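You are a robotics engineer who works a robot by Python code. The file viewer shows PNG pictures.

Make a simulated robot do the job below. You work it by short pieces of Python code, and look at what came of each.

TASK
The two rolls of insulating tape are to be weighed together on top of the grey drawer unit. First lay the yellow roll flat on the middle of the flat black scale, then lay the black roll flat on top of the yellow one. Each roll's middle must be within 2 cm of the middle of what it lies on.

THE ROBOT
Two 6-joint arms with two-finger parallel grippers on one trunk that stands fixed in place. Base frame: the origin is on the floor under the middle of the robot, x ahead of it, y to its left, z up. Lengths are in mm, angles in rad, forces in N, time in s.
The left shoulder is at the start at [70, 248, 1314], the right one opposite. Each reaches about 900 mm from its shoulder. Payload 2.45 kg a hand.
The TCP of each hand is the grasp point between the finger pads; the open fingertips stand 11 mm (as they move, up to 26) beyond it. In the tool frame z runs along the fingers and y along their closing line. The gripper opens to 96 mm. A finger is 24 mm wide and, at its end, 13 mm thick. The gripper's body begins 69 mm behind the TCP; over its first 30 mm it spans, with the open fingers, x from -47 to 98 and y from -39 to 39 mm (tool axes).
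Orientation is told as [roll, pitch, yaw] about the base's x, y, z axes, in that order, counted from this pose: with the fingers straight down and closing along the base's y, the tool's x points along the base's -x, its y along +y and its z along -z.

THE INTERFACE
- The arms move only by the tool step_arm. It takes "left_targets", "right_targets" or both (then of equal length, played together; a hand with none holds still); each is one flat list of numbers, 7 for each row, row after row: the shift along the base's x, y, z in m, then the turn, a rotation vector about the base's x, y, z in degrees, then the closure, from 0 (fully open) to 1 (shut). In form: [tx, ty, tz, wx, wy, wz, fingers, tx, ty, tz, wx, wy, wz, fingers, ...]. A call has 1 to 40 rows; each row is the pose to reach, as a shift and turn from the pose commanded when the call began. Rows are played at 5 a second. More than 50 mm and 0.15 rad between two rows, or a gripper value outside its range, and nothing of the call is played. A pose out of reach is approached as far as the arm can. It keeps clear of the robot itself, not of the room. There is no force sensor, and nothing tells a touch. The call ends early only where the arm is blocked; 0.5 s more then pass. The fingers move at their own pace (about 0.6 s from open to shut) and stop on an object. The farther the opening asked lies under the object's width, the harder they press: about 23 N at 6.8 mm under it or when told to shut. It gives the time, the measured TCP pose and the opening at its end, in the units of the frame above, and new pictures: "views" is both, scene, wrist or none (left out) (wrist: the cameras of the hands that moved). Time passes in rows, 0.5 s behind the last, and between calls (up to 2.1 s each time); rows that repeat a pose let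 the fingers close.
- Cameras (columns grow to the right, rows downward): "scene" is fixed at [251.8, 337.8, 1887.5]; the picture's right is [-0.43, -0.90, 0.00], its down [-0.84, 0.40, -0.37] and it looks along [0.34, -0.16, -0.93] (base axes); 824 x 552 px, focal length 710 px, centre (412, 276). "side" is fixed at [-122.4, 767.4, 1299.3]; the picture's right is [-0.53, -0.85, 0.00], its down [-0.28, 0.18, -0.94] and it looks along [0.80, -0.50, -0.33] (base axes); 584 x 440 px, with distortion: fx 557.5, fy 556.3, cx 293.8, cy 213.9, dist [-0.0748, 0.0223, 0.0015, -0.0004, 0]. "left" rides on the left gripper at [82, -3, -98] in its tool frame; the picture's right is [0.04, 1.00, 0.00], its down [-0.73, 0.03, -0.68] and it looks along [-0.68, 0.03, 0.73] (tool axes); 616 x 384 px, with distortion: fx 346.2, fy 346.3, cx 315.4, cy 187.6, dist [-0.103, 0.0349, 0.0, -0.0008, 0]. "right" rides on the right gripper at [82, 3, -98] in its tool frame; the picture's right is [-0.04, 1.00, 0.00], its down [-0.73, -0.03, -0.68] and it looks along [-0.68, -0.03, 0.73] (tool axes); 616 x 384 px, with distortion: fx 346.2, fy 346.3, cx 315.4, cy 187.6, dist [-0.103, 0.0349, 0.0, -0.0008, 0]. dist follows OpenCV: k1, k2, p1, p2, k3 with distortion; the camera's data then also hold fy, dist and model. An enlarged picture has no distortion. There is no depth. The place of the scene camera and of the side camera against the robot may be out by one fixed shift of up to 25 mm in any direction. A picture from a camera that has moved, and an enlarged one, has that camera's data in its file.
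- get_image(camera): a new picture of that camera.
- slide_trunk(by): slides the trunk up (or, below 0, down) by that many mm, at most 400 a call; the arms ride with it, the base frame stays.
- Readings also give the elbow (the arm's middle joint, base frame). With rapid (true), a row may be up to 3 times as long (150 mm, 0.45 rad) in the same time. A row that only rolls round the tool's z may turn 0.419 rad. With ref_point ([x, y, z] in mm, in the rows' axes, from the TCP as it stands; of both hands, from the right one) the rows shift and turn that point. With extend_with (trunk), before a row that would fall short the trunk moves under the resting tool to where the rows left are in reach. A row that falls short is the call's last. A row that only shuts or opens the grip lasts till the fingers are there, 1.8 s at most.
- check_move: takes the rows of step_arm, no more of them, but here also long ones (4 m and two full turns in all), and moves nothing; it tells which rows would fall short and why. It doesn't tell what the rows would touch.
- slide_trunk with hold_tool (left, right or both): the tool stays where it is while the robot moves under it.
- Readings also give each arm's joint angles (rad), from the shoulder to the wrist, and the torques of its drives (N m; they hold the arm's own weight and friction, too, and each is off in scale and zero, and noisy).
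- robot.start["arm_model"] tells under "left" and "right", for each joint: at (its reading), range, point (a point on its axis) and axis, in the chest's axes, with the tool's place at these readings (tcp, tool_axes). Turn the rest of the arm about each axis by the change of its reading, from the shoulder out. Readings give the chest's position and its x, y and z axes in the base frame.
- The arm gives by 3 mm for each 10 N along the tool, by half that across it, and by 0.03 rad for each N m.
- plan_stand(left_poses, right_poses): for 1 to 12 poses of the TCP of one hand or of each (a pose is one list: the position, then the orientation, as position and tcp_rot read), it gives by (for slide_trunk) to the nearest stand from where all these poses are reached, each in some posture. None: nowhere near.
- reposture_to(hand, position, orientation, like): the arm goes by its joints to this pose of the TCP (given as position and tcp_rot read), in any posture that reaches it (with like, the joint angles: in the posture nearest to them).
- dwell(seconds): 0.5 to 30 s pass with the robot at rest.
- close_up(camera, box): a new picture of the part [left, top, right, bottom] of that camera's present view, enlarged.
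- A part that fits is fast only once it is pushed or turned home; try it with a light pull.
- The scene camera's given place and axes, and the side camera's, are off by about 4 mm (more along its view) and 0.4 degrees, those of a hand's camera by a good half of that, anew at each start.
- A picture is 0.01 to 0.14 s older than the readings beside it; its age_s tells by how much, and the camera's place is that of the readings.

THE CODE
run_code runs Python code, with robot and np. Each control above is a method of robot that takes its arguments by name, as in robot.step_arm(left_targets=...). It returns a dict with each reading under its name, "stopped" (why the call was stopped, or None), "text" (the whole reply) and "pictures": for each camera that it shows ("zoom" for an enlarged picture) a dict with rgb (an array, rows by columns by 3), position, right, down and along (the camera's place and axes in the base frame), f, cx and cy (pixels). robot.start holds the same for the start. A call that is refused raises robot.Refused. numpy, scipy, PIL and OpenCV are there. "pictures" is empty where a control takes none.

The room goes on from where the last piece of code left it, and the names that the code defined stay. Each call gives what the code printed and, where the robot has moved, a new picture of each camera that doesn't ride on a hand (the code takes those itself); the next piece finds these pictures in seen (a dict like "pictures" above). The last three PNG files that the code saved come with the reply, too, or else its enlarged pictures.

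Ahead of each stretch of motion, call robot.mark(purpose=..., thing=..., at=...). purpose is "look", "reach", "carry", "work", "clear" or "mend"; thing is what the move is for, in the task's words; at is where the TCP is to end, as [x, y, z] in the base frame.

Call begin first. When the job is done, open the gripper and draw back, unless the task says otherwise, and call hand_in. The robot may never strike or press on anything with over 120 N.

Request:
begin()

```text
The code runs in /workdir/runs/start0.
time_s: 0.0
left_position: [390.2, 515.3, 1041.6]
left_tcp_rot: [0.001, 0.002, 0.0]
left_grip_width: 96.0
left_joint angles: [2.96, 1.587, 0.0, 2.032, -1.667, -1.415, 0.468]
left_joint torques: [9.49, -14.5, 1.22, 0.29, 0.07, 0.13, 0.05]
left_elbow: [98.4, 624.7, 1301.9]
right_position: [562.9, -246.8, 1189.1]
right_tcp_rot: [-0.003, 0.002, 0.001]
right_grip_width: 96.1
right_joint angles: [2.503, 0.002, 0.0, 1.724, -0.002, -0.777, 0.0]
right_joint torques: [22.39, 0.91, -0.41, -6.58, -0.21, -0.1, -0.05]
right_elbow: [317.9, -250.1, 1598.6]
trunk travel left (down, up): [-798.0, 42.0]
chest position: [3.4, 2.4, 1313.7]
chest axes: [[1.0, 0.0, -0.0031], [0.0, 1.0, -0.0016], [0.0031, 0.0016, 1.0]]
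at 0 s; pictures: scene, side
```

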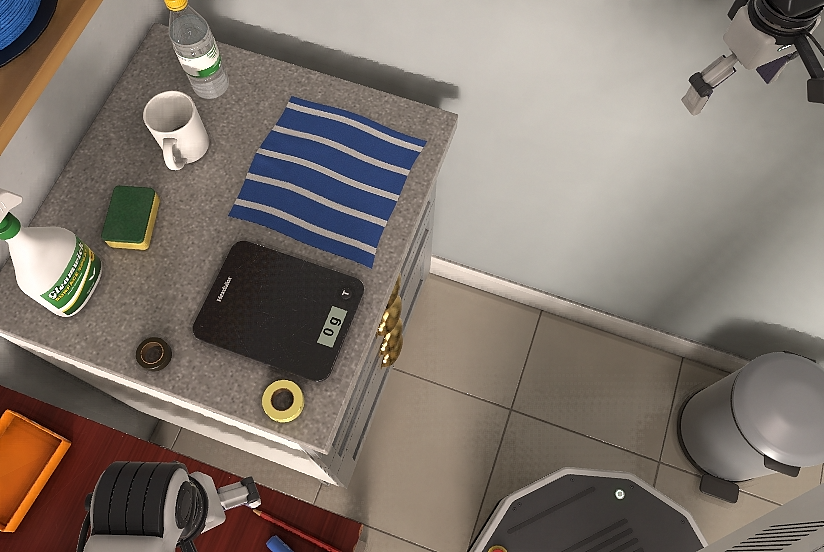

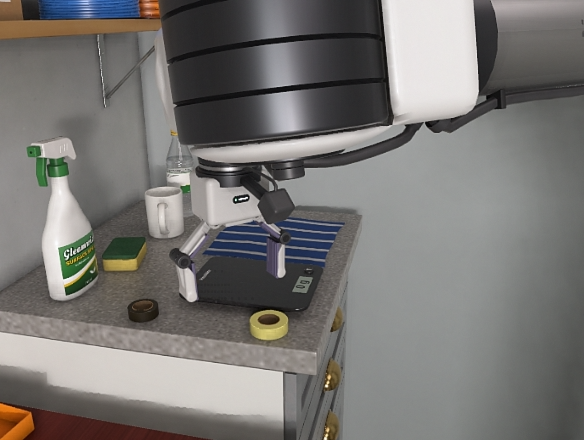

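```python
import json
from PIL import Image
print(robot.start.keys())
for k,v in robot.start['pictures'].items():
    print(k,{a:b for a,b in v.items() if a!='rgb'})
print(robot.start['arm_model'])
z1=robot.close_up(camera='scene',box=[120,220,380,440])
z2=robot.close_up(camera='side',box=[110,230,350,380])
z3=robot.get_image(camera='left')
for z in (z1,z2,z3):
    for k,v in z['pictures'].items():
        print(k,v['rgb'].shape,{a:b for a,b in v.items() if a!='rgb'})
Image.fromarray(z1['pictures']['zoom']['rgb']).save('a.png')
Image.fromarray(z2['pictures']['zoom']['rgb']).save('b.png')
Image.fromarray(z3['pictures']['left']['rgb']).save('c.png')
```

```text
dict_keys(['stopped', 'text', 'time_s', 'left_position', 'left_tcp_rot', 'left_grip_width', 'left_joint angles', 'left_joint torques', 'left_elbow', 'right_position', 'right_tcp_rot', 'right_grip_width', 'right_joint angles', 'right_joint torques', 'right_elbow', 'trunk travel left (down, up)', 'chest position', 'chest axes', 'pictures', 'arm_model'])
scene {'position': array([ 251.8,  337.8, 1887.5]), 'right': array([-0.4258, -0.9048,  0.    ]), 'down': array([-0.8402,  0.3954, -0.371 ]), 'along': array([ 0.3357, -0.158 , -0.9286]), 'f': 709.9, 'cx': 412.0, 'cy': 276.0, 'age_s': 0.016}
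right {'position': array([ 480.8, -243.7, 1286.9]), 'right': array([ 4.050e-02,  9.992e-01, -6.000e-04]), 'down': array([ 0.7337, -0.0293,  0.6788]), 'along': array([ 0.6782, -0.0279, -0.7344]), 'f': 346.2, 'cx': 315.4, 'cy': 187.6, 'fy': 346.3, 'dist': array([-0.103 ,  0.0349,  0.    , -0.0008,  0.    ]), 'model': 'radial', 'age_s': 0.033}
left {'position': array([ 309.1,  512.1, 1139.9]), 'right': array([-3.960e-02,  9.992e-01,  5.000e-04]), 'down': array([0.7356, 0.0289, 0.6769]), 'along': array([ 0.6763,  0.0272, -0.7361]), 'f': 346.2, 'cx': 315.4, 'cy': 187.6, 'fy': 346.3, 'dist': array([-0.103 ,  0.0349,  0.    , -0.0008,  0.    ]), 'model': 'radial', 'age_s': 0.032}
side {'position': array([-122.4,  767.4, 1299.3]), 'right': array([-0.5331, -0.846 ,  0.    ]), 'down': array([-0.2805,  0.1768, -0.9434]), 'along': array([ 0.7982, -0.503 , -0.3315]), 'f': 557.5, 'cx': 293.8, 'cy': 213.9, 'fy': 556.3, 'dist': array([-0.0748,  0.0223,  0.0015, -0.0004,  0.    ]), 'model': 'radial', 'age_s': 0.028}
{'left': {'at': [2.95955, 1.58598, 0.0, 2.03209, -1.66749, -1.41511, 0.46792], 'range': [[-1.15192, 2.96706], [-0.40143, 2.56563], [0.0, 0.0], [0.03491, 2.51327], [-2.86234, 2.86234], [-2.00713, 2.00713], [-3.00197, 3.00197]], 'point': [[65.9, 173.8, 0.7], [65.9, 246.1, 0.9], [65.6, 358.8, -0.6], [95.4, 621.8, -9.6], [196.8, 605.3, -27.8], [383.5, 511.2, -60.2], [383.7, 511.3, -115.2]], 'axis': [[0.0, -1.0, -0.0016], [-0.984, -0.0003, 0.1781], [0.0, 0.0, 0.0], [-0.178, -0.0135, -0.9839], [-0.8824, 0.4448, 0.1536], [-0.4507, -0.8926, -0.0043], [-0.0033, -0.0032, 1.0]], 'slides': [False, False, False, False, False, False, False], 'tcp': [384.2, 511.8, -266.8], 'tool_axes': [[-1.0, -0.0002, -0.0033], [-0.0002, 1.0, 0.0032], [0.0033, 0.0032, -1.0]]}, 'right': {'at': [2.50333, 0.00244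, 0.0, 1.72439, -0.00175, -0.77685, -0.00017], 'range': [[-1.15192, 2.96706], [-0.40143, 2.56563], [0.0, 0.0], [0.03491, 2.51327], [-2.86234, 2.86234], [-2.00713, 2.00713], [-3.00197, 3.00197]], 'point': [[65.9, -178.1, 0.2], [65.9, -250.4, 0.0], [132.8, -250.8, 90.8], [313.8, -251.8, 284.2], [406.0, -251.7, 235.3], [555.1, -251.4, 85.2], [555.4, -251.3, 30.2]], 'axis': [[0.0, -1.0, -0.0016], [0.805, 0.001, -0.5933], [0.0, 0.0, 0.0], [0.0015, 1.0, 0.0036], [0.7047, 0.0016, -0.7095], [-0.0002, -1.0, -0.0024], [0.0052, 0.0024, -1.0]], 'slides': [False, False, False, False, False, False, False], 'tcp': [556.2, -250.9, -121.4], 'tool_axes': [[-1.0, 0.0, -0.0052], [0.0, 1.0, 0.0024], [0.0052, 0.0024, -1.0]]}}
zoom (552, 824, 3) {'position': array([ 251.8,  337.8, 1887.5]), 'right': array([-0.4258, -0.9048,  0.    ]), 'down': array([-0.8402,  0.3954, -0.371 ]), 'along': array([ 0.3357, -0.158 , -0.9286]), 'f': 1781.2, 'cx': 818.5, 'cy': 140.5, 'age_s': 0.016}
zoom (443, 584, 3) {'position': array([-122.4,  767.4, 1299.3]), 'right': array([-0.5331, -0.846 ,  0.    ]), 'down': array([-0.2805,  0.1768, -0.9434]), 'along': array([ 0.7982, -0.503 , -0.3315]), 'f': 1341.0, 'cx': 447.7, 'cy': -0.7, 'age_s': 0.028}
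left (384, 616, 3) {'position': array([ 309.1,  512.1, 1139.9]), 'right': array([-3.960e-02,  9.992e-01,  5.000e-04]), 'down': array([0.7356, 0.0289, 0.6769]), 'along': array([ 0.6763,  0.0272, -0.7361]), 'f': 346.2, 'cx': 315.4, 'cy': 187.6, 'fy': 346.3, 'dist': array([-0.103 ,  0.0349,  0.    , -0.0008,  0.    ]), 'model': 'radial', 'age_s': 0.032}
at 0 s; pictures: a.png, b.png, c.png
```

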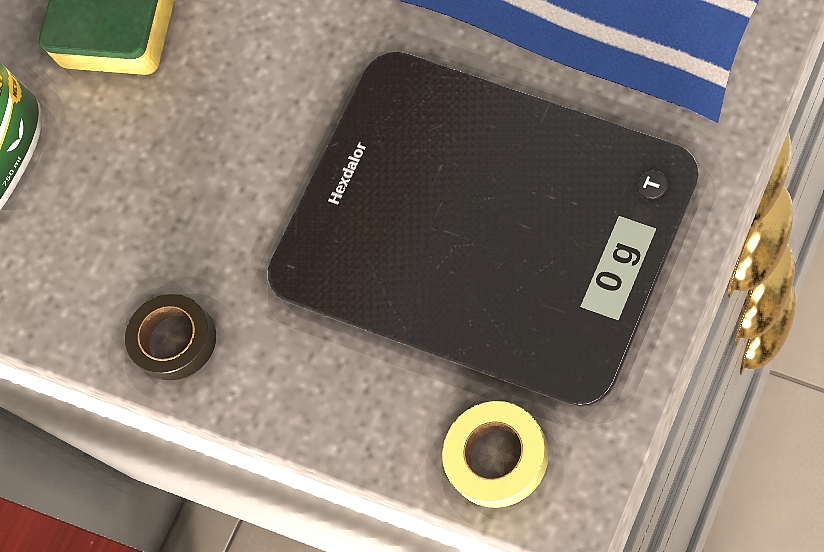

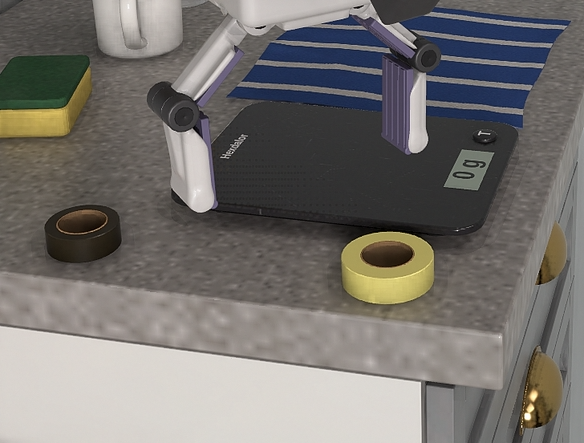

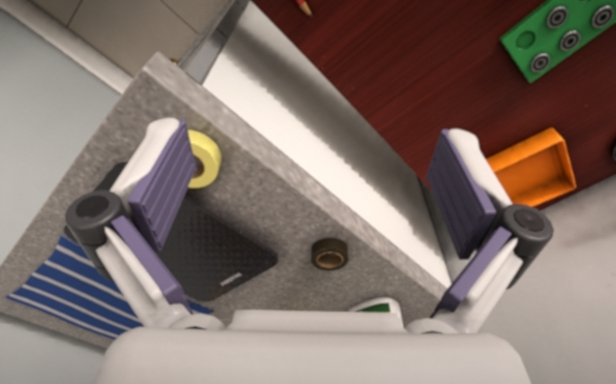

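```python
import cv2
def ray(p,u,v):
    if 'dist' in p and p['dist'] is not None:
        K=np.array([[p['f'],0,p['cx']],[0,p.get('fy',p['f']),p['cy']],[0,0,1]])
        x,y=cv2.undistortPoints(np.array([[[u,v]]],float),K,np.array(p['dist'],float))[0,0]
    else:
        x=(u-p['cx'])/p['f']; y=(v-p['cy'])/p['f']
    d=np.array(p['along'])+x*np.array(p['right'])+y*np.array(p['down'])
    return np.array(p['position'],float),d/np.linalg.norm(d)
def onz(p,u,v,z):
    o,d=ray(p,u,v); return o+d*(z-o[2])/d[2]
def tri(*rs):
    A=np.zeros((3,3));b=np.zeros(3)
    for o,d in rs:
        M=np.eye(3)-np.outer(d,d);A+=M;b+=M@o
    X=np.linalg.solve(A,b)
    return X,[round(float(np.linalg.norm((np.eye(3)-np.outer(d,d))@(X-o))),1) for o,d in rs]
def proj(p,X):
    X=np.atleast_2d(np.array(X,float))-p['position']
    c=np.stack([X@p['right'],X@p['down'],X@p['along']],1)
    K=np.array([[p['f'],0,p['cx']],[0,p.get('fy',p['f']),p['cy']],[0,0,1]])
    d=np.array(p['dist'],float) if 'dist' in p else np.zeros(5)
    return cv2.projectPoints(c,np.zeros(3),np.zeros(3),K,d)[0][:,0]
S1=z1['pictures']['zoom'];D1=z2['pictures']['zoom'];L0=z3['pictures']['left']
print('yellow',tri(ray(S1,493,450),ray(D1,387,254)))
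print('black',tri(ray(S1,166,333),ray(D1,82,221)), tri(ray(S1,166,333),ray(D1,82,221),ray(L0,329,258)),tri(ray(S1,166,333),ray(L0,329,258)))
print('T',tri(ray(S1,652,184),ray(D1,484,134)))
print('0',tri(ray(S1,609,281),ray(D1,465,175)))
print('H',tri(ray(S1,334,200),ray(D1,226,158)))
Sy=robot.close_up(camera='scene',box=[215,355,350,445])['pictures']['zoom']
Sb=robot.close_up(camera='scene',box=[100,310,235,400])['pictures']['zoom']
Dy=robot.close_up(camera='side',box=[220,285,320,360])['pictures']['zoom']
Db=robot.close_up(camera='side',box=[95,275,195,350])['pictures']['zoom']
Image.fromarray(Sy['rgb']).save('a.png');Image.fromarray(Sb['rgb']).save('b.png')
Image.fromarray(np.hstack([Dy['rgb'],Db['rgb']])).save('c.png')
print(Dy['rgb'].shape,Db['rgb'].shape)
```

```text
yellow (array([521.66077673, 411.59501934, 874.47642295]), [4.7, 4.7])
black (array([668.18924588, 558.78892815, 873.22272624]), [5.9, 5.9]) (array([670.11726972, 553.6108648 , 874.38029169]), [10.0, 5.0, 10.1]) (array([664.66173099, 552.1209741 , 885.24576332]), [9.2, 9.2])
T (array([631.53336473, 265.66273004, 876.34769859]), [4.5, 4.5])
0 (array([586.23017973, 312.39700437, 874.70813567]), [5.0, 5.0])
H (array([704.45284894, 441.86445782, 873.20199082]), [6.1, 6.1])
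(443, 584, 3) (443, 584, 3)
at 0 s; pictures: a.png, b.png, c.png
```

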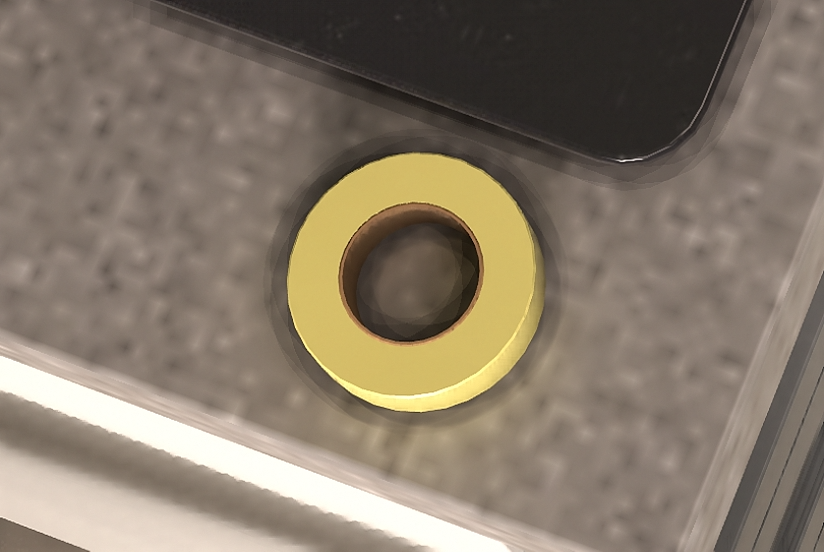

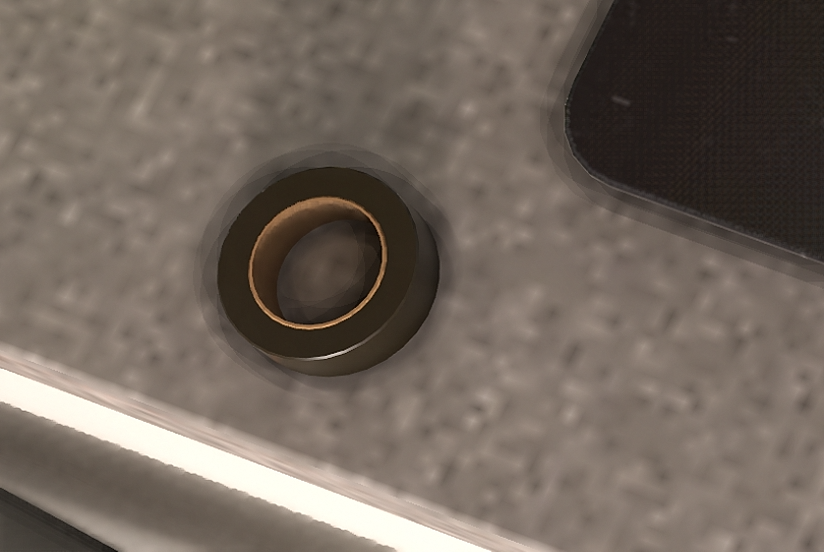

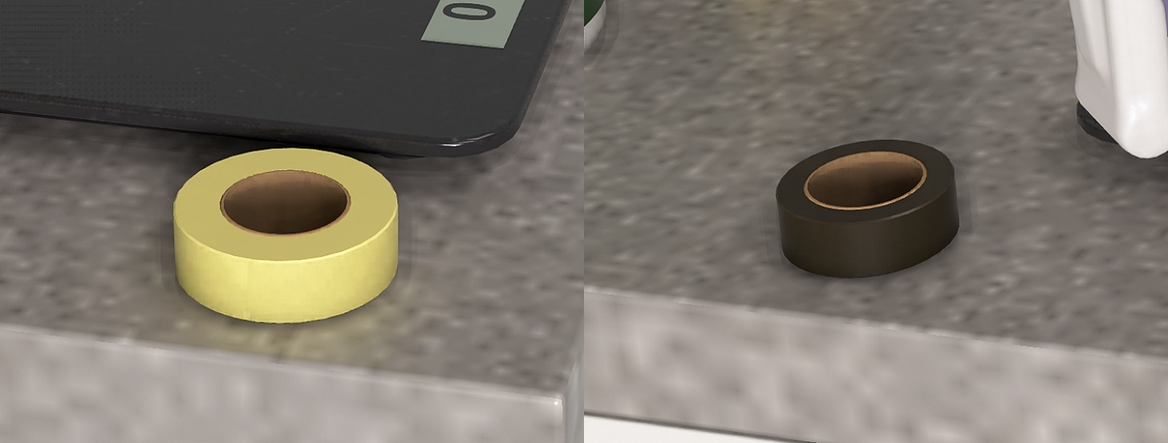

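```python
np.set_printoptions(precision=1,suppress=True)
print(tri(ray(Sy,411,273),ray(Dy,285.5,202)))
print(tri(ray(Sb,318,263),ray(Db,866-584,180.5)))
for z in (875,):
    print('Y outer',[onz(Sy,*q,z) for q in [(288,285),(535,265),(417,153),(400,396)]])
    print('B outer',[onz(Sb,*q,z) for q in [(218,275),(416,250),(330,167),(305,358)]])
    print('scale',[onz(S1,*q,z) for q in [(415,53),(680,143),(697,180),(610,385),(570,402),(285,300),(269,265),(370,68)]])
    print('side Y',[onz(Dy,*q,z) for q in [(174,210),(398,205),(286,148),(286,261)]])
    print('side B',[onz(Db,*q,z) for q in [(776-584,190),(956-584,170),(870-584,139),(860-584,222)]])
Lz=robot.close_up(camera='left',box=[120,40,420,320])['pictures']['zoom']
Image.fromarray(Lz['rgb']).save('a.png')
Ss=robot.close_up(camera='scene',box=[130,440,330,552])['pictures']['zoom']
Image.fromarray(Ss['rgb']).save('b.png')
Ds=robot.close_up(camera='side',box=[160,160,320,320])['pictures']['zoom']
Image.fromarray(Ds['rgb']).save('c.png')
```

```text
(array([521.3, 411.5, 874.7]), [4.8, 4.8])
(array([668.1, 558.7, 872.6]), [5.9, 5.9])
Y outer [array([534. , 442.5, 875. ]), array([513.6, 388.2, 875. ]), array([550.5, 403.6, 875. ]), array([498.5, 428.2, 875. ])]
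B outer [array([677.9, 586.3, 875. ]), array([663.5, 541.2, 875. ]), array([692.5, 553.7, 875. ]), array([649.2, 573.5, 875. ])]
scale [array([778.3, 368.4, 875. ]), array([652.4, 242.9, 875. ]), array([625.9, 243.2, 875. ]), array([531.1, 340.1, 875. ]), array([531.7, 364.9, 875. ]), array([660.2, 494. , 875. ]), array([684.9, 495.6, 875. ]), array([780.6, 397.4, 875. ])]
side Y [array([528.1, 435. , 875. ]), array([499.7, 385.3, 875. ]), array([540.6, 394.9, 875. ]), array([491.4, 423.1, 875. ])]
side B [array([665. , 578.4, 875. ]), array([649.8, 533.3, 875. ]), array([680. , 547.6, 875. ]), array([635.8, 564.6, 875. ])]
at 0 s; pictures: a.png, b.png, c.png
```

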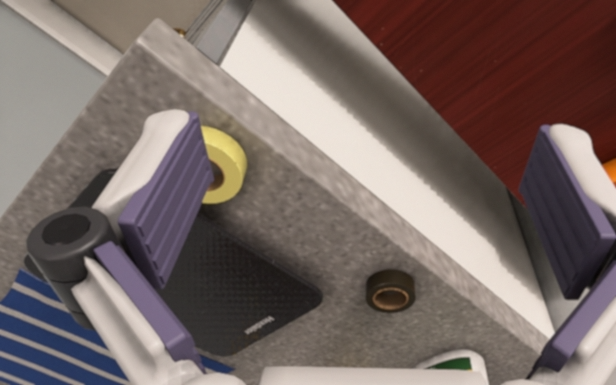

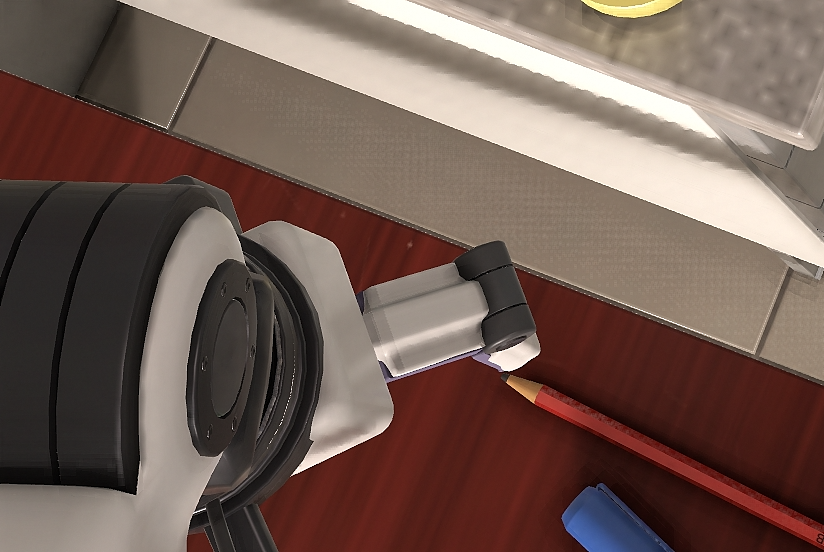

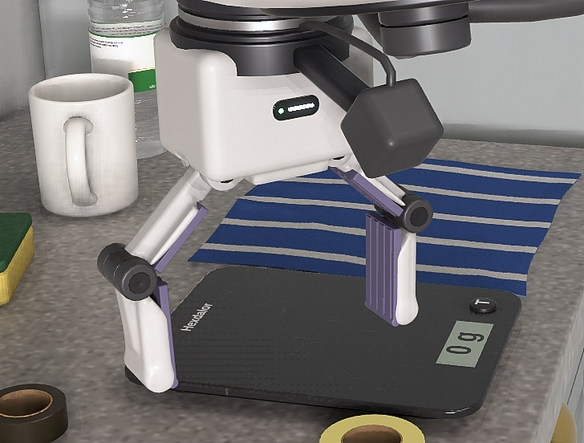

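```python
S0=robot.start['pictures']['scene'];D0=robot.start['pictures']['side']
print('spray nozzle',tri(ray(S0,8,228),ray(D0,57,168)))
print('spray base',onz(S0,75,290,857),onz(D0,73,292,857), onz(D0,50,297,857),onz(D0,97,285,857))
print('sponge',onz(S0,130,215,885))
print('mug',onz(S0,168,113,950))
for z in (1300,1350,1400):
    print('shelf',z,onz(S0,100,0,z),onz(S0,0,145,z), onz(D0,0,38,z),onz(D0,158,28,z))
print('wall',onz(S0,432,275,0),onz(S0,720,375,0))
print('top corners',[onz(S0,*q,857) for q in [(330,452),(457,114),(157,25),(0,335)]])
print('corner',tri(ray(S0,330,451),ray(D0,318,351)),tri(ray(S0,330,451),ray(D0,318,351),ray(L0,158,53)))
print('corner2',tri(ray(S0,457,114),ray(D0,362,214)))
print('finger knuckles',onz(D0,181,257,1075))
Yp=[523,413,868];Bp=[668,560,868];Cp=[655,366,888]
for yaw in (-0.785,-0.4,0):
  for pit in (0,-0.2,-0.35):
    r=robot.plan_stand(left_poses=[Yp+[0,0,-0.785],Cp+[0,0,-0.785],Bp+[0,pit,yaw],[668,560,940,0,pit,yaw],[655,366,910,0,pit,yaw]])
    print(yaw,pit,r['text'])
```

```text
spray nozzle (array([ 821.5,  632. , 1074.3]), [2.9, 2.9])
spray base [825.7 645.3 857. ] [801.6 635.4 857. ] [803.2 673.3 857. ] [807.1 592.9 857. ]
sponge [896.9 525.  885. ]
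mug [1002.1  406.9  950. ]
shelf 1300 [ 888.1  402.2 1300. ] [ 755.8  538.7 1300. ] [-156.2  770.3 1300. ] [-183.5  788.5 1300. ]
shelf 1350 [ 833.9  396.7 1350. ] [ 712.9  521.6 1350. ] [-2571.1   980.6  1350. ] [-4545.5  2295.8  1350. ]
shelf 1400 [ 779.8  391.2 1400. ] [ 670.   504.5 1400. ] [-4986.   1190.8  1400. ] [-8907.6  3803.2  1400. ]
wall [912.5 -36.5   0. ] [ 316.9 -616.1    0. ]
top corners [array([430.1, 382.8, 857. ]), array([862.9, -35.3, 857. ]), array([1267.2,  373. ,  857. ]), array([802.8, 767.4, 857. ])]
corner (array([430.1, 380.9, 858.1]), [1.7, 1.7]) (array([426.8, 382.3, 857.4]), [4.5, 2.4, 5.7])
corner2 (array([859.1, -38.6, 857.3]), [4.9, 4.9])
finger knuckles [ 367.8  591.4 1075. ]
-0.785 0 by: None
-0.785 -0.2 by: None
-0.785 -0.35 by: None
-0.4 0 by: None
-0.4 -0.2 by: -200.0
-0.4 -0.35 by: -200.0
0 0 by: None
0 -0.2 by: -200.0
0 -0.35 by: -200.0
at 0 s; pictures: scene, side
```

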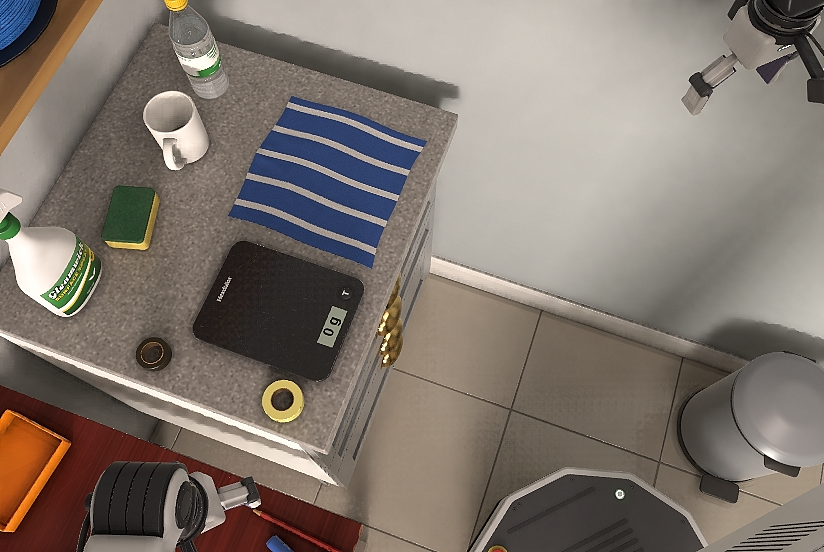

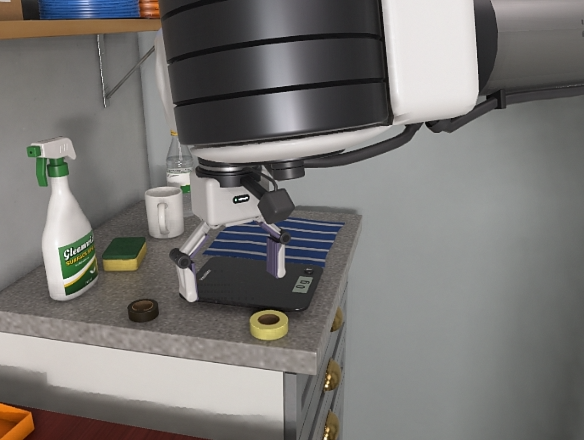

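```python
from scipy.spatial.transform import Rotation as Rot
from scipy.optimize import least_squares
np.set_printoptions(precision=2,suppress=True,linewidth=160)
M=robot.start['arm_model']['left']
q0=np.array(M['at']);rng=np.array(M['range'])
R0=np.diag([-1.,1,-1])
def Rof(rpy): return Rot.from_euler('xyz',rpy).as_matrix()@R0
ch=np.array(robot.start['chest position']);CA=np.array(robot.start['chest axes']).T
def fk(q,dz=0):
    R=np.eye(3);t=np.zeros(3);pts=[]
    for i in range(7):
        p=np.array(M['point'][i]);a=np.array(M['axis'][i])
        pts.append(R@p+t)
        if np.linalg.norm(a)<.5: continue
        Ri=Rot.from_rotvec(a/np.linalg.norm(a)*(q[i]-q0[i])).as_matrix()
        t=t+R@(p-Ri@p);R=R@Ri
    tcp=R@np.array(M['tcp'])+t
    Rt=R@np.array(M['tool_axes']).T
    c=ch+[0,0,dz]
    return CA@tcp+c,CA@Rt,[CA@p+c for p in pts]
idx=[0,1,3,4,5,6]
def ik(p,R,qs,dz=0):
    def f(x):
        q=np.zeros(7);q[idx]=x
        P,Rr,_=fk(q,dz)
        return np.r_[P-p,200*Rot.from_matrix(Rr@R.T).as_rotvec()]
    s=least_squares(f,np.clip(qs[idx],rng[idx,0]+1e-4,rng[idx,1]-1e-4),bounds=(rng[idx,0],rng[idx,1]))
    q=np.zeros(7);q[idx]=s.x
    return q,np.linalg.norm(s.fun)
print(fk(q0)[0])
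for dz in (0,-100,-200):
    print('dz',dz)
    for nm,p,rpy in [('Y',Yp,[0,0,-.785]),('Yup',[523,413,930],[0,0,-.785]),('C',Cp,[0,0,-.785]),('Cup',[655,366,950],[0,0,-.785]),('B0',Bp,[0,0,-.785]),('B',Bp,[0,-.2,0]),('B',Bp,[0,-.35,0]),('B',Bp,[0,-.26,.3]),('Bup',[668,560,930],[0,-.26,0]),('C',[655,366,905],[0,-.26,0])]:
        q,e=ik(np.array(p,float),Rof(rpy),q0,dz)
        print(nm,rpy,q,round(e,1),fk(q,dz)[2][3])
```

```text
[ 386.77  513.77 1044.89]
dz 0
Y [0, 0, -0.785] [ 2.97  2.37  0.    1.96 -2.41 -1.27 -0.51] 118.2 [  52.84  509.28 1042.23]
Yup [0, 0, -0.785] [ 2.97  2.16  0.    2.05 -2.21 -1.25 -0.39] 120.2 [  63.56  560.87 1103.  ]
C [0, 0, -0.785] [ 2.97  2.49  0.    1.97 -2.54 -1.01 -0.54] 221.9 [  47.87  475.91 1014.07]
Cup [0, 0, -0.785] [ 2.97  2.25  0.    2.04 -2.32 -0.98 -0.41] 225.2 [  58.85  540.94 1076.3 ]
B0 [0, 0, -0.785] [ 2.97  2.12  0.    1.69 -2.2  -0.83 -0.66] 215.3 [  65.72  568.85 1115.27]
B [0, -0.2, 0] [ 2.97  2.16  0.    1.67 -2.25 -0.73  0.13] 192.7 [  63.82  561.85 1104.45]
B [0, -0.35, 0] [ 2.97  2.18  0.    1.66 -2.29 -0.66  0.13] 177.0 [  62.32  555.99 1095.98]
B [0, -0.26, 0.3] [ 2.97  2.18  0.    1.68 -2.36 -0.72  0.45] 187.6 [  62.5   556.7  1096.98]
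Bup [0, -0.26, 0] [ 2.97  2.01  0.    1.73 -2.13 -0.73  0.19] 177.9 [  72.12  588.68 1151.51]
C [0, -0.26, 0] [ 2.97  2.51  0.    1.98 -2.61 -0.9   0.25] 191.1 [  46.97  468.92 1008.96]
dz -100
Y [0, 0, -0.785] [ 2.97  2.    0.    2.08 -2.07 -1.21 -0.32] 120.9 [  72.67  590.14 1054.62]
Yup [0, 0, -0.785] [ 2.97  1.7   0.    2.12 -1.81 -1.09 -0.23] 118.9 [  91.4   621.08 1160.79]
C [0, 0, -0.785] [ 2.97  2.06  0.    2.07 -2.15 -0.93 -0.33] 226.5 [  69.36  580.78 1035.9 ]
Cup [0, 0, -0.785] [ 2.97  1.68  0.    2.1  -1.83 -0.81 -0.22] 224.4 [  92.91  622.1  1169.34]
B0 [0, 0, -0.785] [ 2.97  1.84  0.    1.76 -1.94 -0.84 -0.57] 203.0 [  82.2   610.25 1108.63]
B [0, -0.2, 0] [ 2.97  1.89  0.    1.75 -2.02 -0.76  0.22] 179.8 [  79.49  605.51 1093.29]
B [0, -0.35, 0] [ 2.97  1.92  0.    1.75 -2.08 -0.69  0.23] 163.5 [  77.29  601.11 1080.82]
B [0, -0.26, 0.3] [ 2.97  1.91  0.    1.77 -2.13 -0.75  0.55] 175.3 [  78.16  602.91 1085.76]
Bup [0, -0.26, 0] [ 1.94  0.58  0.    1.   -0.1  -0.67 -0.5 ] 0.0 [ 374.21  453.52 1298.67]
C [0, -0.26, 0] [ 2.97  2.09  0.    2.09 -2.28 -0.85  0.48] 197.3 [  67.46  574.76 1025.11]
dz -200
Y [0, 0, -0.785] [ 2.33  0.5   0.    1.78 -0.64 -0.59 -0.61] 0.0 [ 328.96  428.9  1319.39]
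Yup [0, 0, -0.785] [ 2.47  0.5   0.    1.78 -0.61 -0.72 -0.63] 0.0 [ 297.8   429.62 1353.02]
C [0, 0, -0.785] [ 2.1   0.23  0.    1.23 -0.15 -0.86 -0.89] 0.0 [ 399.95  335.35 1273.05]
Cup [0, 0, -0.785] [ 2.21  0.23  0.    1.23 -0.17 -0.97 -0.88] 0.0 [ 382.    335.01 1306.09]
B0 [0, 0, -0.785] [ 1.8   0.5   0.    0.59 -0.12 -1.19 -1.23] 0.0 [ 397.72  427.89 1160.26]
B [0, -0.2, 0] [ 1.99  0.56  0.    0.95 -0.16 -0.81 -0.44] 0.0 [ 372.16  449.45 1214.32]
B [0, -0.35, 0] [ 2.07  0.62  0.    1.13 -0.16 -0.57 -0.48] 0.0 [ 353.02  466.15 1233.58]
B [0, -0.26, 0.3] [ 2.04  0.56  0.    1.06 -0.29 -0.67 -0.04] 0.0 [ 366.99  449.13 1229.31]
Bup [0, -0.26, 0] [ 2.14  0.59  0.    1.04 -0.24 -0.81 -0.4 ] 0.0 [ 348.66  457.09 1257.57]
C [0, -0.26, 0] [ 2.24  0.28  0.    1.51 -0.24 -0.48 -0.04] 0.0 [ 370.97  351.93 1315.13]
at 0 s; pictures: none, as the robot has not moved
```

```python
qs=np.array([2.3,.5,0,1.5,-.5,-.6,-.6])
for dz in (0,-100,-150):
    print('dz',dz)
    for nm,p,rpy in [('Y',Yp,[0,0,-.785]),('Yup',[523,413,930],[0,0,-.785]),('C',Cp,[0,0,-.785]),('Cup',[655,366,950],[0,0,-.785]),('B0',Bp,[0,0,-.785]),('B',Bp,[0,-.2,0]),('B',Bp,[0,-.35,0]),('B',Bp,[0,-.26,.3]),('Bup',[668,560,930],[0,-.26,0]),('C',[655,366,905],[0,-.26,0])]:
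        q,e=ik(np.array(p,float),Rof(rpy),qs,dz)
        print(nm,rpy,q,round(e,1),fk(q,dz)[2][3])
def rows_lin(d,w,g0,g1,n):
    out=[]
    for i in range(1,n+1):
        s=i/n
        out+=list(np.array(d)*s/1000)+list(np.array(w)*s)+[g0+(g1-g0)*s]
    return [float(x) for x in out]
r=robot.check_move(left_targets=rows_lin([133,-102,-100],[0,0,-45],0,0,10))
print(r['text'])
```

```text
dz 0
Y [0, 0, -0.785] [ 1.81  0.41  0.    1.54 -0.36 -0.27 -0.83] 0.0 [ 411.99  396.77 1366.54]
Yup [0, 0, -0.785] [ 1.98  0.44  0.    1.65 -0.54 -0.34 -0.68] 0.0 [ 392.71  410.19 1420.91]
C [0, 0, -0.785] [ 1.66  0.21  0.    0.98 -0.03 -0.68 -0.97] 0.0 [ 438.49  325.22 1316.62]
Cup [0, 0, -0.785] [ 1.82  0.22  0.    1.11 -0.08 -0.7  -0.93] 0.0 [ 432.63  329.9  1373.58]
B0 [0, 0, -0.785] [ 1.27  0.45  0.    0.18  0.14 -1.06 -1.28] 18.9 [ 383.81  412.08 1185.41]
B [0, -0.2, 0] [ 1.39  0.48  0.    0.45  0.25 -0.79 -0.63] 0.0 [ 390.97  423.37 1223.69]
B [0, -0.35, 0] [ 1.51  0.52  0.    0.75  0.43 -0.5  -0.86] 0.0 [ 392.73  435.7  1263.53]
B [0, -0.26, 0.3] [ 1.49  0.48  0.    0.67  0.15 -0.58 -0.29] 0.0 [ 398.72  422.38 1255.27]
Bup [0, -0.26, 0] [ 1.67  0.54  0.    0.83  0.14 -0.61 -0.65] 0.0 [ 393.85  440.47 1315.89]
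C [0, -0.26, 0] [ 1.8   0.24  0.    1.31  0.04 -0.23 -0.28] 0.0 [ 431.63  339.25 1365.64]
dz -100
Y [0, 0, -0.785] [ 2.08  0.47  0.    1.7  -0.6  -0.4  -0.63] 0.0 [ 377.26  417.26 1351.29]
Yup [0, 0, -0.785] [ 2.24  0.49  0.    1.76 -0.64 -0.51 -0.61] 0.0 [ 348.1   425.88 1395.57]
C [0, 0, -0.785] [ 1.9   0.22  0.    1.16 -0.11 -0.74 -0.92] 0.0 [ 425.64  332.17 1304.56]
Cup [0, 0, -0.785] [ 2.03  0.23  0.    1.22 -0.14 -0.81 -0.89] 0.0 [ 410.57  334.66 1349.22]
B0 [0, 0, -0.785] [ 1.48  0.47  0.    0.28  0.04 -1.22 -1.27] 0.0 [ 399.81  419.67 1153.51]
B [0, -0.2, 0] [ 1.75  0.54  0.    0.83  0.02 -0.72 -0.55] 0.0 [ 392.78  440.51 1239.94]
B [0, -0.35, 0] [ 1.82  0.58  0.    1.01  0.12 -0.48 -0.68] 0.0 [ 381.01  455.09 1262.32]
B [0, -0.26, 0.3] [ 1.8   0.53  0.    0.95 -0.1  -0.56 -0.16] 0.0 [ 391.45  439.67 1257.09]
Bup [0, -0.26, 0] [ 1.94  0.58  0.    1.   -0.1  -0.67 -0.5 ] 0.0 [ 374.21  453.52 1298.67]
C [0, -0.26, 0] [ 2.04  0.27  0.    1.45 -0.17 -0.32 -0.1 ] 0.0 [ 407.08  348.18 1348.68]
dz -150
Y [0, 0, -0.785] [ 2.21  0.49  0.    1.75 -0.64 -0.49 -0.61] 0.0 [ 354.01  424.54 1337.52]
Yup [0, 0, -0.785] [ 2.36  0.5   0.    1.78 -0.64 -0.61 -0.61] 0.0 [ 322.87  429.46 1376.39]
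C [0, 0, -0.785] [ 2.01  0.23  0.    1.21 -0.14 -0.79 -0.9 ] 0.0 [ 413.75  334.31 1291.14]
Cup [0, 0, -0.785] [ 2.13  0.23  0.    1.23 -0.16 -0.88 -0.88] 0.0 [ 396.49  335.42 1330.01]
B0 [0, 0, -0.785] [ 1.68  0.49  0.    0.51 -0.06 -1.16 -1.25] 0.0 [ 402.42  425.09 1170.03]
B [0, -0.2, 0] [ 1.88  0.55  0.    0.91 -0.08 -0.76 -0.49] 0.0 [ 383.49  446.1  1230.43]
B [0, -0.35, 0] [ 1.95  0.6   0.    1.09 -0.04 -0.51 -0.57] 0.0 [ 367.83  461.86 1250.76]
B [0, -0.26, 0.3] [ 1.93  0.55  0.    1.02 -0.21 -0.61 -0.09] 0.0 [ 380.12  445.54 1246.08]
Bup [0, -0.26, 0] [ 2.05  0.59  0.    1.03 -0.18 -0.73 -0.44] 0.0 [ 361.26  456.6  1280.69]
C [0, -0.26, 0] [ 2.14  0.28  0.    1.49 -0.22 -0.39 -0.06] 0.0 [ 389.87  350.82 1334.08]
every row is in reach
at 0 s; pictures: scene, side
```

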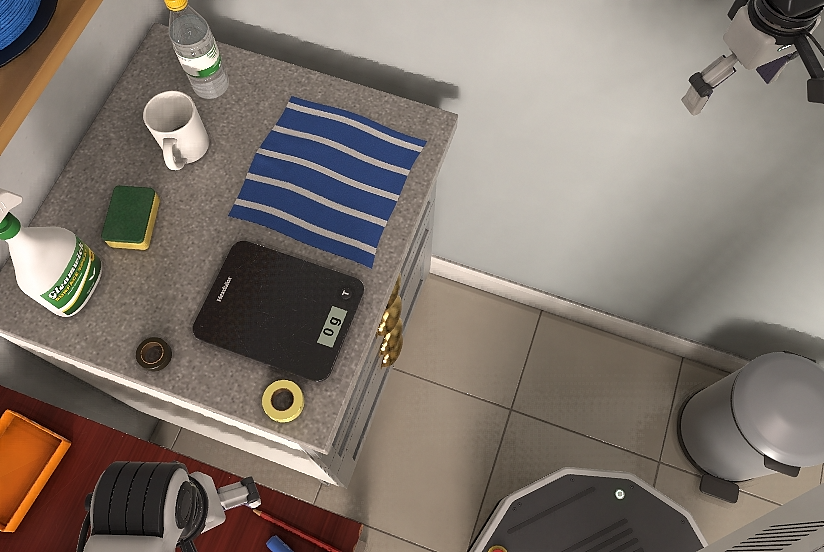

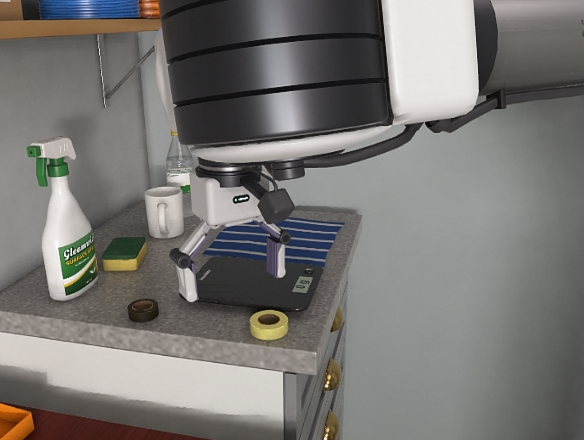

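```python
from scipy.spatial.transform import Slerp
cmdP=np.array(robot.start['left_position'],float);cmdR=Rof(robot.start['left_tcp_rot'])
def row(P,R,g,P0=None,Rr=None):
    P0=cmdP if P0 is None else P0; Rr=cmdR if Rr is None else Rr
    return [float(x) for x in list((np.array(P)-P0)/1000)+list(np.degrees(Rot.from_matrix(R@Rr.T).as_rotvec()))+[g]]
RY=Rof([0,0,-np.pi/4])
for RB,RC in [(Rof([0,-.3,0]),Rof([0,-.3,0])),(Rof([0,-.3,-.15]),Rof([0,-.3,-.6])),(Rof([0,-.26,0]),Rof([0,-.26,0]))]:
    way=[([521,413,950],RY),([521,413,883],RY),([521,413,935],RY),([653,366,935],RY),([653,366,902],RY),([653,366,955],RY),([655,558,940],RB),([668,558,887],RB),([668,558,950],RB),([653,366,955],RC),([653,366,924],RC),([620,366,1000],RC)]
    r=robot.check_move(left_targets=sum([row(P,R,0.) for P,R in way],[]))
    print(r['text'])
    q=qs.copy()
    for P,R in way:
        q,e=ik(np.array(P,float),R,q);print(P,q,round(e,1))
```

```text
every row is in reach
[521, 413, 950] [ 2.04  0.46  0.    1.69 -0.59 -0.37 -0.64] 0.0
[521, 413, 883] [ 1.86  0.42  0.    1.58 -0.43 -0.28 -0.78] 0.0
[521, 413, 935] [ 2.    0.45  0.    1.66 -0.56 -0.34 -0.66] 0.0
[653, 366, 935] [ 1.79  0.22  0.    1.1  -0.07 -0.69 -0.94] 0.0
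[653, 366, 902] [ 1.7   0.21  0.    1.03 -0.04 -0.68 -0.96] 0.0
[653, 366, 955] [ 1.83  0.22  0.    1.13 -0.09 -0.7  -0.93] 0.0
[655, 558, 940] [ 1.77  0.57  0.    0.99  0.12 -0.49 -0.68] 0.0
[668, 558, 887] [ 1.56  0.52  0.    0.76  0.29 -0.56 -0.75] 0.0
[668, 558, 950] [ 1.76  0.56  0.    0.93  0.12 -0.54 -0.65] 0.0
[653, 366, 955] [ 1.93  0.27  0.    1.44 -0.08 -0.19 -0.18] 0.0
[653, 366, 924] [ 1.86  0.26  0.    1.39  0.02 -0.17 -0.28] 0.0
[620, 366, 1000] [ 2.09  0.31  0.    1.64 -0.44 -0.16  0.13] 0.0
every row is in reach
[521, 413, 950] [ 2.04  0.46  0.    1.69 -0.59 -0.37 -0.64] 0.0
[521, 413, 883] [ 1.86  0.42  0.    1.58 -0.43 -0.28 -0.78] 0.0
[521, 413, 935] [ 2.    0.45  0.    1.66 -0.56 -0.34 -0.66] 0.0
[653, 366, 935] [ 1.79  0.22  0.    1.1  -0.07 -0.69 -0.94] 0.0
[653, 366, 902] [ 1.7   0.21  0.    1.03 -0.04 -0.68 -0.96] 0.0
[653, 366, 955] [ 1.83  0.22  0.    1.13 -0.09 -0.7  -0.93] 0.0
[655, 558, 940] [ 1.75  0.58  0.    0.96  0.2  -0.55 -0.89] 0.0
[668, 558, 887] [ 1.53  0.53  0.    0.71  0.35 -0.62 -0.94] 0.0
[668, 558, 950] [ 1.74  0.56  0.    0.89  0.19 -0.6  -0.86] 0.0
[653, 366, 955] [ 1.9   0.32  0.    1.35  0.36 -0.38 -1.24] 0.0
[653, 366, 924] [ 1.83  0.31  0.    1.29  0.45 -0.37 -1.32] 0.0
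[620, 366, 1000] [ 2.07  0.38  0.    1.55  0.21 -0.32 -1.15] 0.0
every row is in reach
[521, 413, 950] [ 2.04  0.46  0.    1.69 -0.59 -0.37 -0.64] 0.0
[521, 413, 883] [ 1.86  0.42  0.    1.58 -0.43 -0.28 -0.78] 0.0
[521, 413, 935] [ 2.    0.45  0.    1.66 -0.56 -0.34 -0.66] 0.0
[653, 366, 935] [ 1.79  0.22  0.    1.1  -0.07 -0.69 -0.94] 0.0
[653, 366, 902] [ 1.7   0.21  0.    1.03 -0.04 -0.68 -0.96] 0.0
[653, 366, 955] [ 1.83  0.22  0.    1.13 -0.09 -0.7  -0.93] 0.0
[655, 558, 940] [ 1.75  0.56  0.    0.95  0.08 -0.55 -0.63] 0.0
[668, 558, 887] [ 1.53  0.51  0.    0.7   0.25 -0.63 -0.69] 0.0
[668, 558, 950] [ 1.74  0.54  0.    0.88  0.09 -0.61 -0.61] 0.0
[653, 366, 955] [ 1.92  0.26  0.    1.4  -0.09 -0.26 -0.17] 0.0
[653, 366, 924] [ 1.85  0.25  0.    1.35 -0.02 -0.23 -0.23] 0.0
[620, 366, 1000] [ 2.08  0.3   0.    1.61 -0.35 -0.22  0.05] 0.0
at 0 s; pictures: scene, side
```

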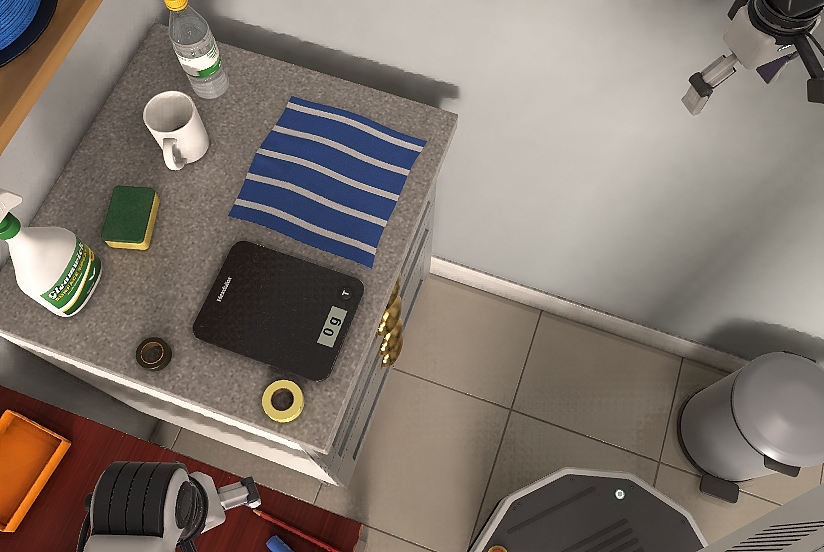

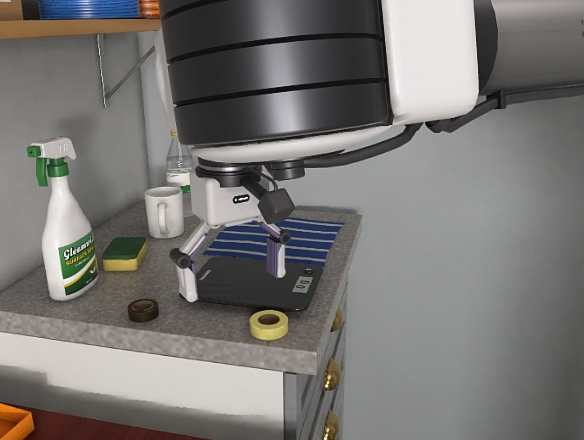

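```python
from scipy.interpolate import CubicSpline
cmdG=0.0
def ease(s): return 0.5*s+0.5*(s*s*(3-2*s))
def play(poses,views='wrist',check=False):
    global cmdP,cmdR,cmdG,last
    flat=sum([row(P,R,g) for P,R,g in poses],[])
    if check: return robot.check_move(left_targets=flat)['text']
    r=robot.step_arm(left_targets=flat,views=views)
    last=r
    if r['stopped'] is None:
        cmdP=np.array(poses[-1][0],float);cmdR=poses[-1][1];cmdG=poses[-1][2]
    print('stopped',r['stopped'],'t',r['time_s'],'pos',r['left_position'],'cmd',np.array(poses[-1][0]),'rot',r['left_tcp_rot'],'w',r['left_grip_width'])
    print('q',r['left_joint angles'],'tau',r['left_joint torques'],'chest',r['chest position'])
    return r
def line(P,R,g,n,P0=None,Ra=None,g0=None,e=ease):
    P0=cmdP if P0 is None else np.array(P0,float);Ra=cmdR if Ra is None else Ra;g0=cmdG if g0 is None else g0
    sl=Slerp([0,1],Rot.from_matrix([Ra,R]))
    return [(P0+(np.array(P,float)-P0)*e(i/n),sl(min(1,e(i/n))).as_matrix(),g0+(g-g0)*e(i/n)) for i in range(1,n+1)]
ps=line([520,411,945],RY,0,11)
print(play(ps,check=True))
robot.mark(purpose='reach',thing='yellow roll of insulating tape',at=[520,411,883])
r=play(ps)
L1=r['pictures']['left']
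print({a:b for a,b in L1.items() if a!='rgb'})
Image.fromarray(L1['rgb']).resize((1232,768),Image.LANCZOS).save('a.png')
```

```text
every row is in reach
stopped None t 2.9 pos [520.5, 412.5, 947.6] cmd [520. 411. 945.] rot [0.001, -0.002, -0.784] w 96.0
q [2.047, 0.464, 0.0, 1.712, -0.634, -0.351, -0.599] tau [21.82, -2.33, 1.5, -2.96, -0.13, 0.13, 0.15] chest [5.6, 2.1, 1312.0]
{'position': array([ 459.8,  467.1, 1044.2]), 'right': array([0.68, 0.74, 0.  ]), 'down': array([ 0.54, -0.5 ,  0.68]), 'along': array([ 0.5 , -0.46, -0.73]), 'f': 346.2, 'cx': 315.4, 'cy': 187.6, 'fy': 346.3, 'dist': array([-0.1 ,  0.03,  0.  , -0.  ,  0.  ]), 'model': 'radial', 'age_s': 0.037}
at 3 s; pictures: scene, side, a.png
```

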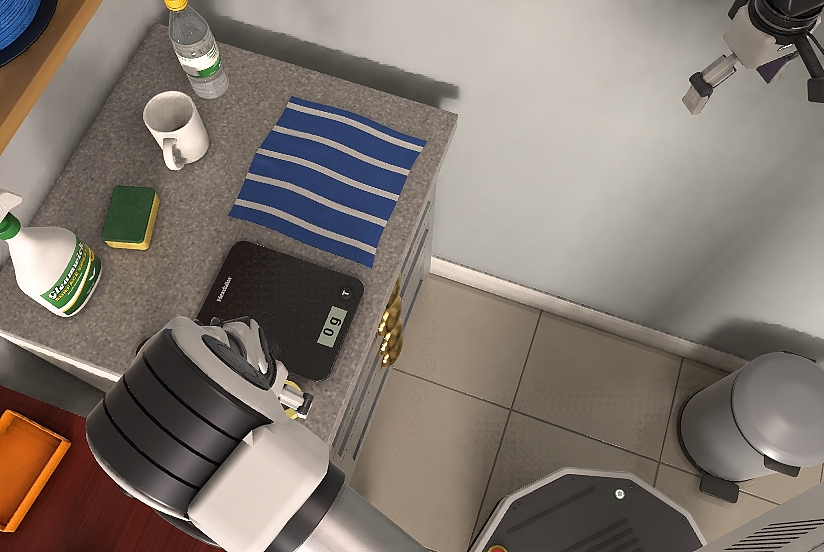

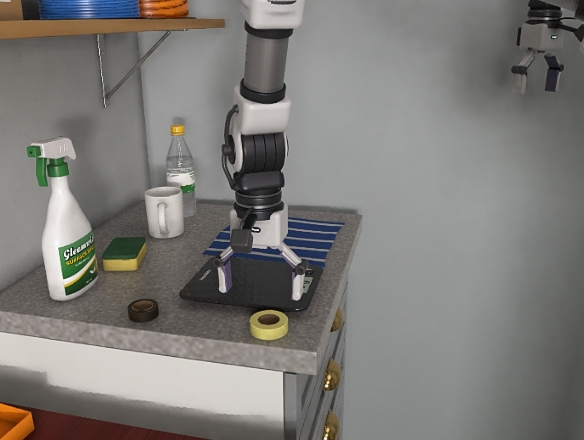

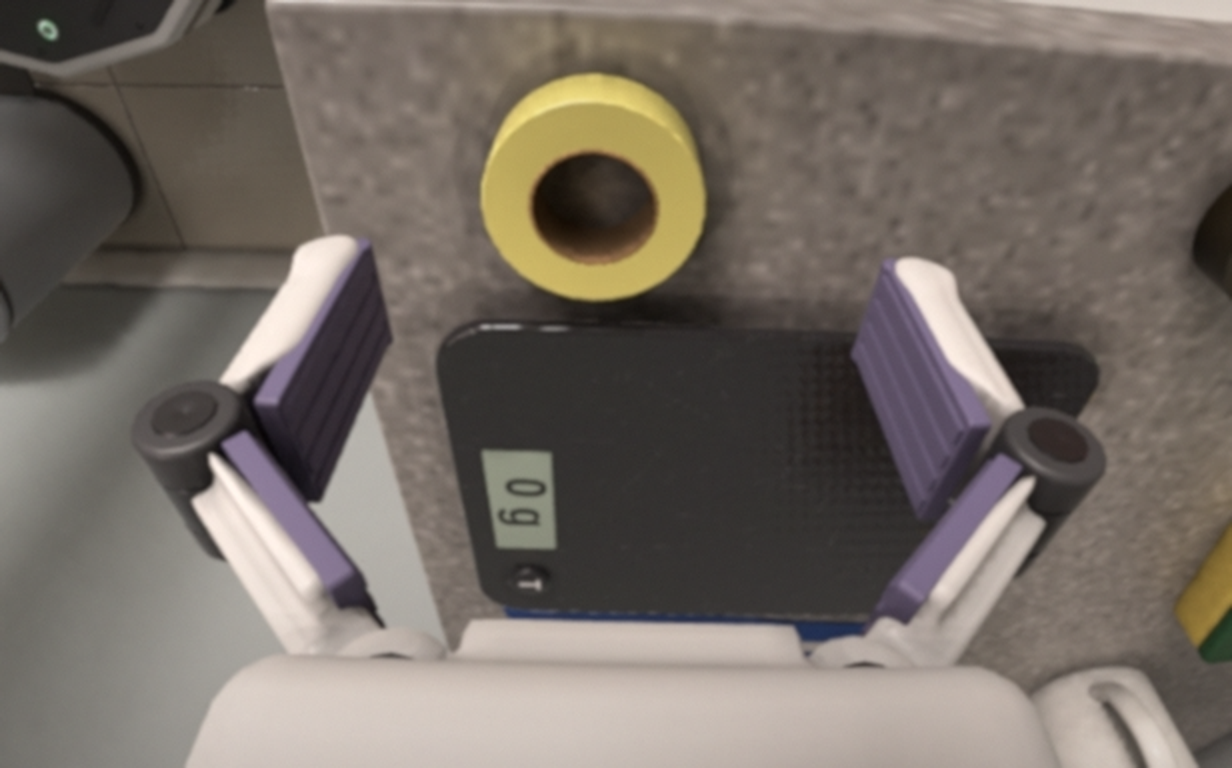

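```python
L1=robot.get_image(camera='left')['pictures']['left']
print(L1['position'])
La=robot.close_up(camera='left',box=[120,0,400,175])['pictures']['zoom']
Lb=robot.close_up(camera='left',box=[200,145,480,320])['pictures']['zoom']
Sd=robot.close_up(camera='scene',box=[270,265,405,355])['pictures']['zoom']
Image.fromarray(La['rgb']).resize((1232,768),Image.BICUBIC).save('a.png')
Image.fromarray(Lb['rgb']).resize((1232,768),Image.BICUBIC).save('b.png')
Image.fromarray(Sd['rgb']).save('c.png')
print(La['rgb'].shape,Lb['rgb'].shape)
```

```text
[ 459.8  467.1 1044.2]
(385, 616, 3) (385, 616, 3)
at 3 s; pictures: a.png, b.png, c.png
```

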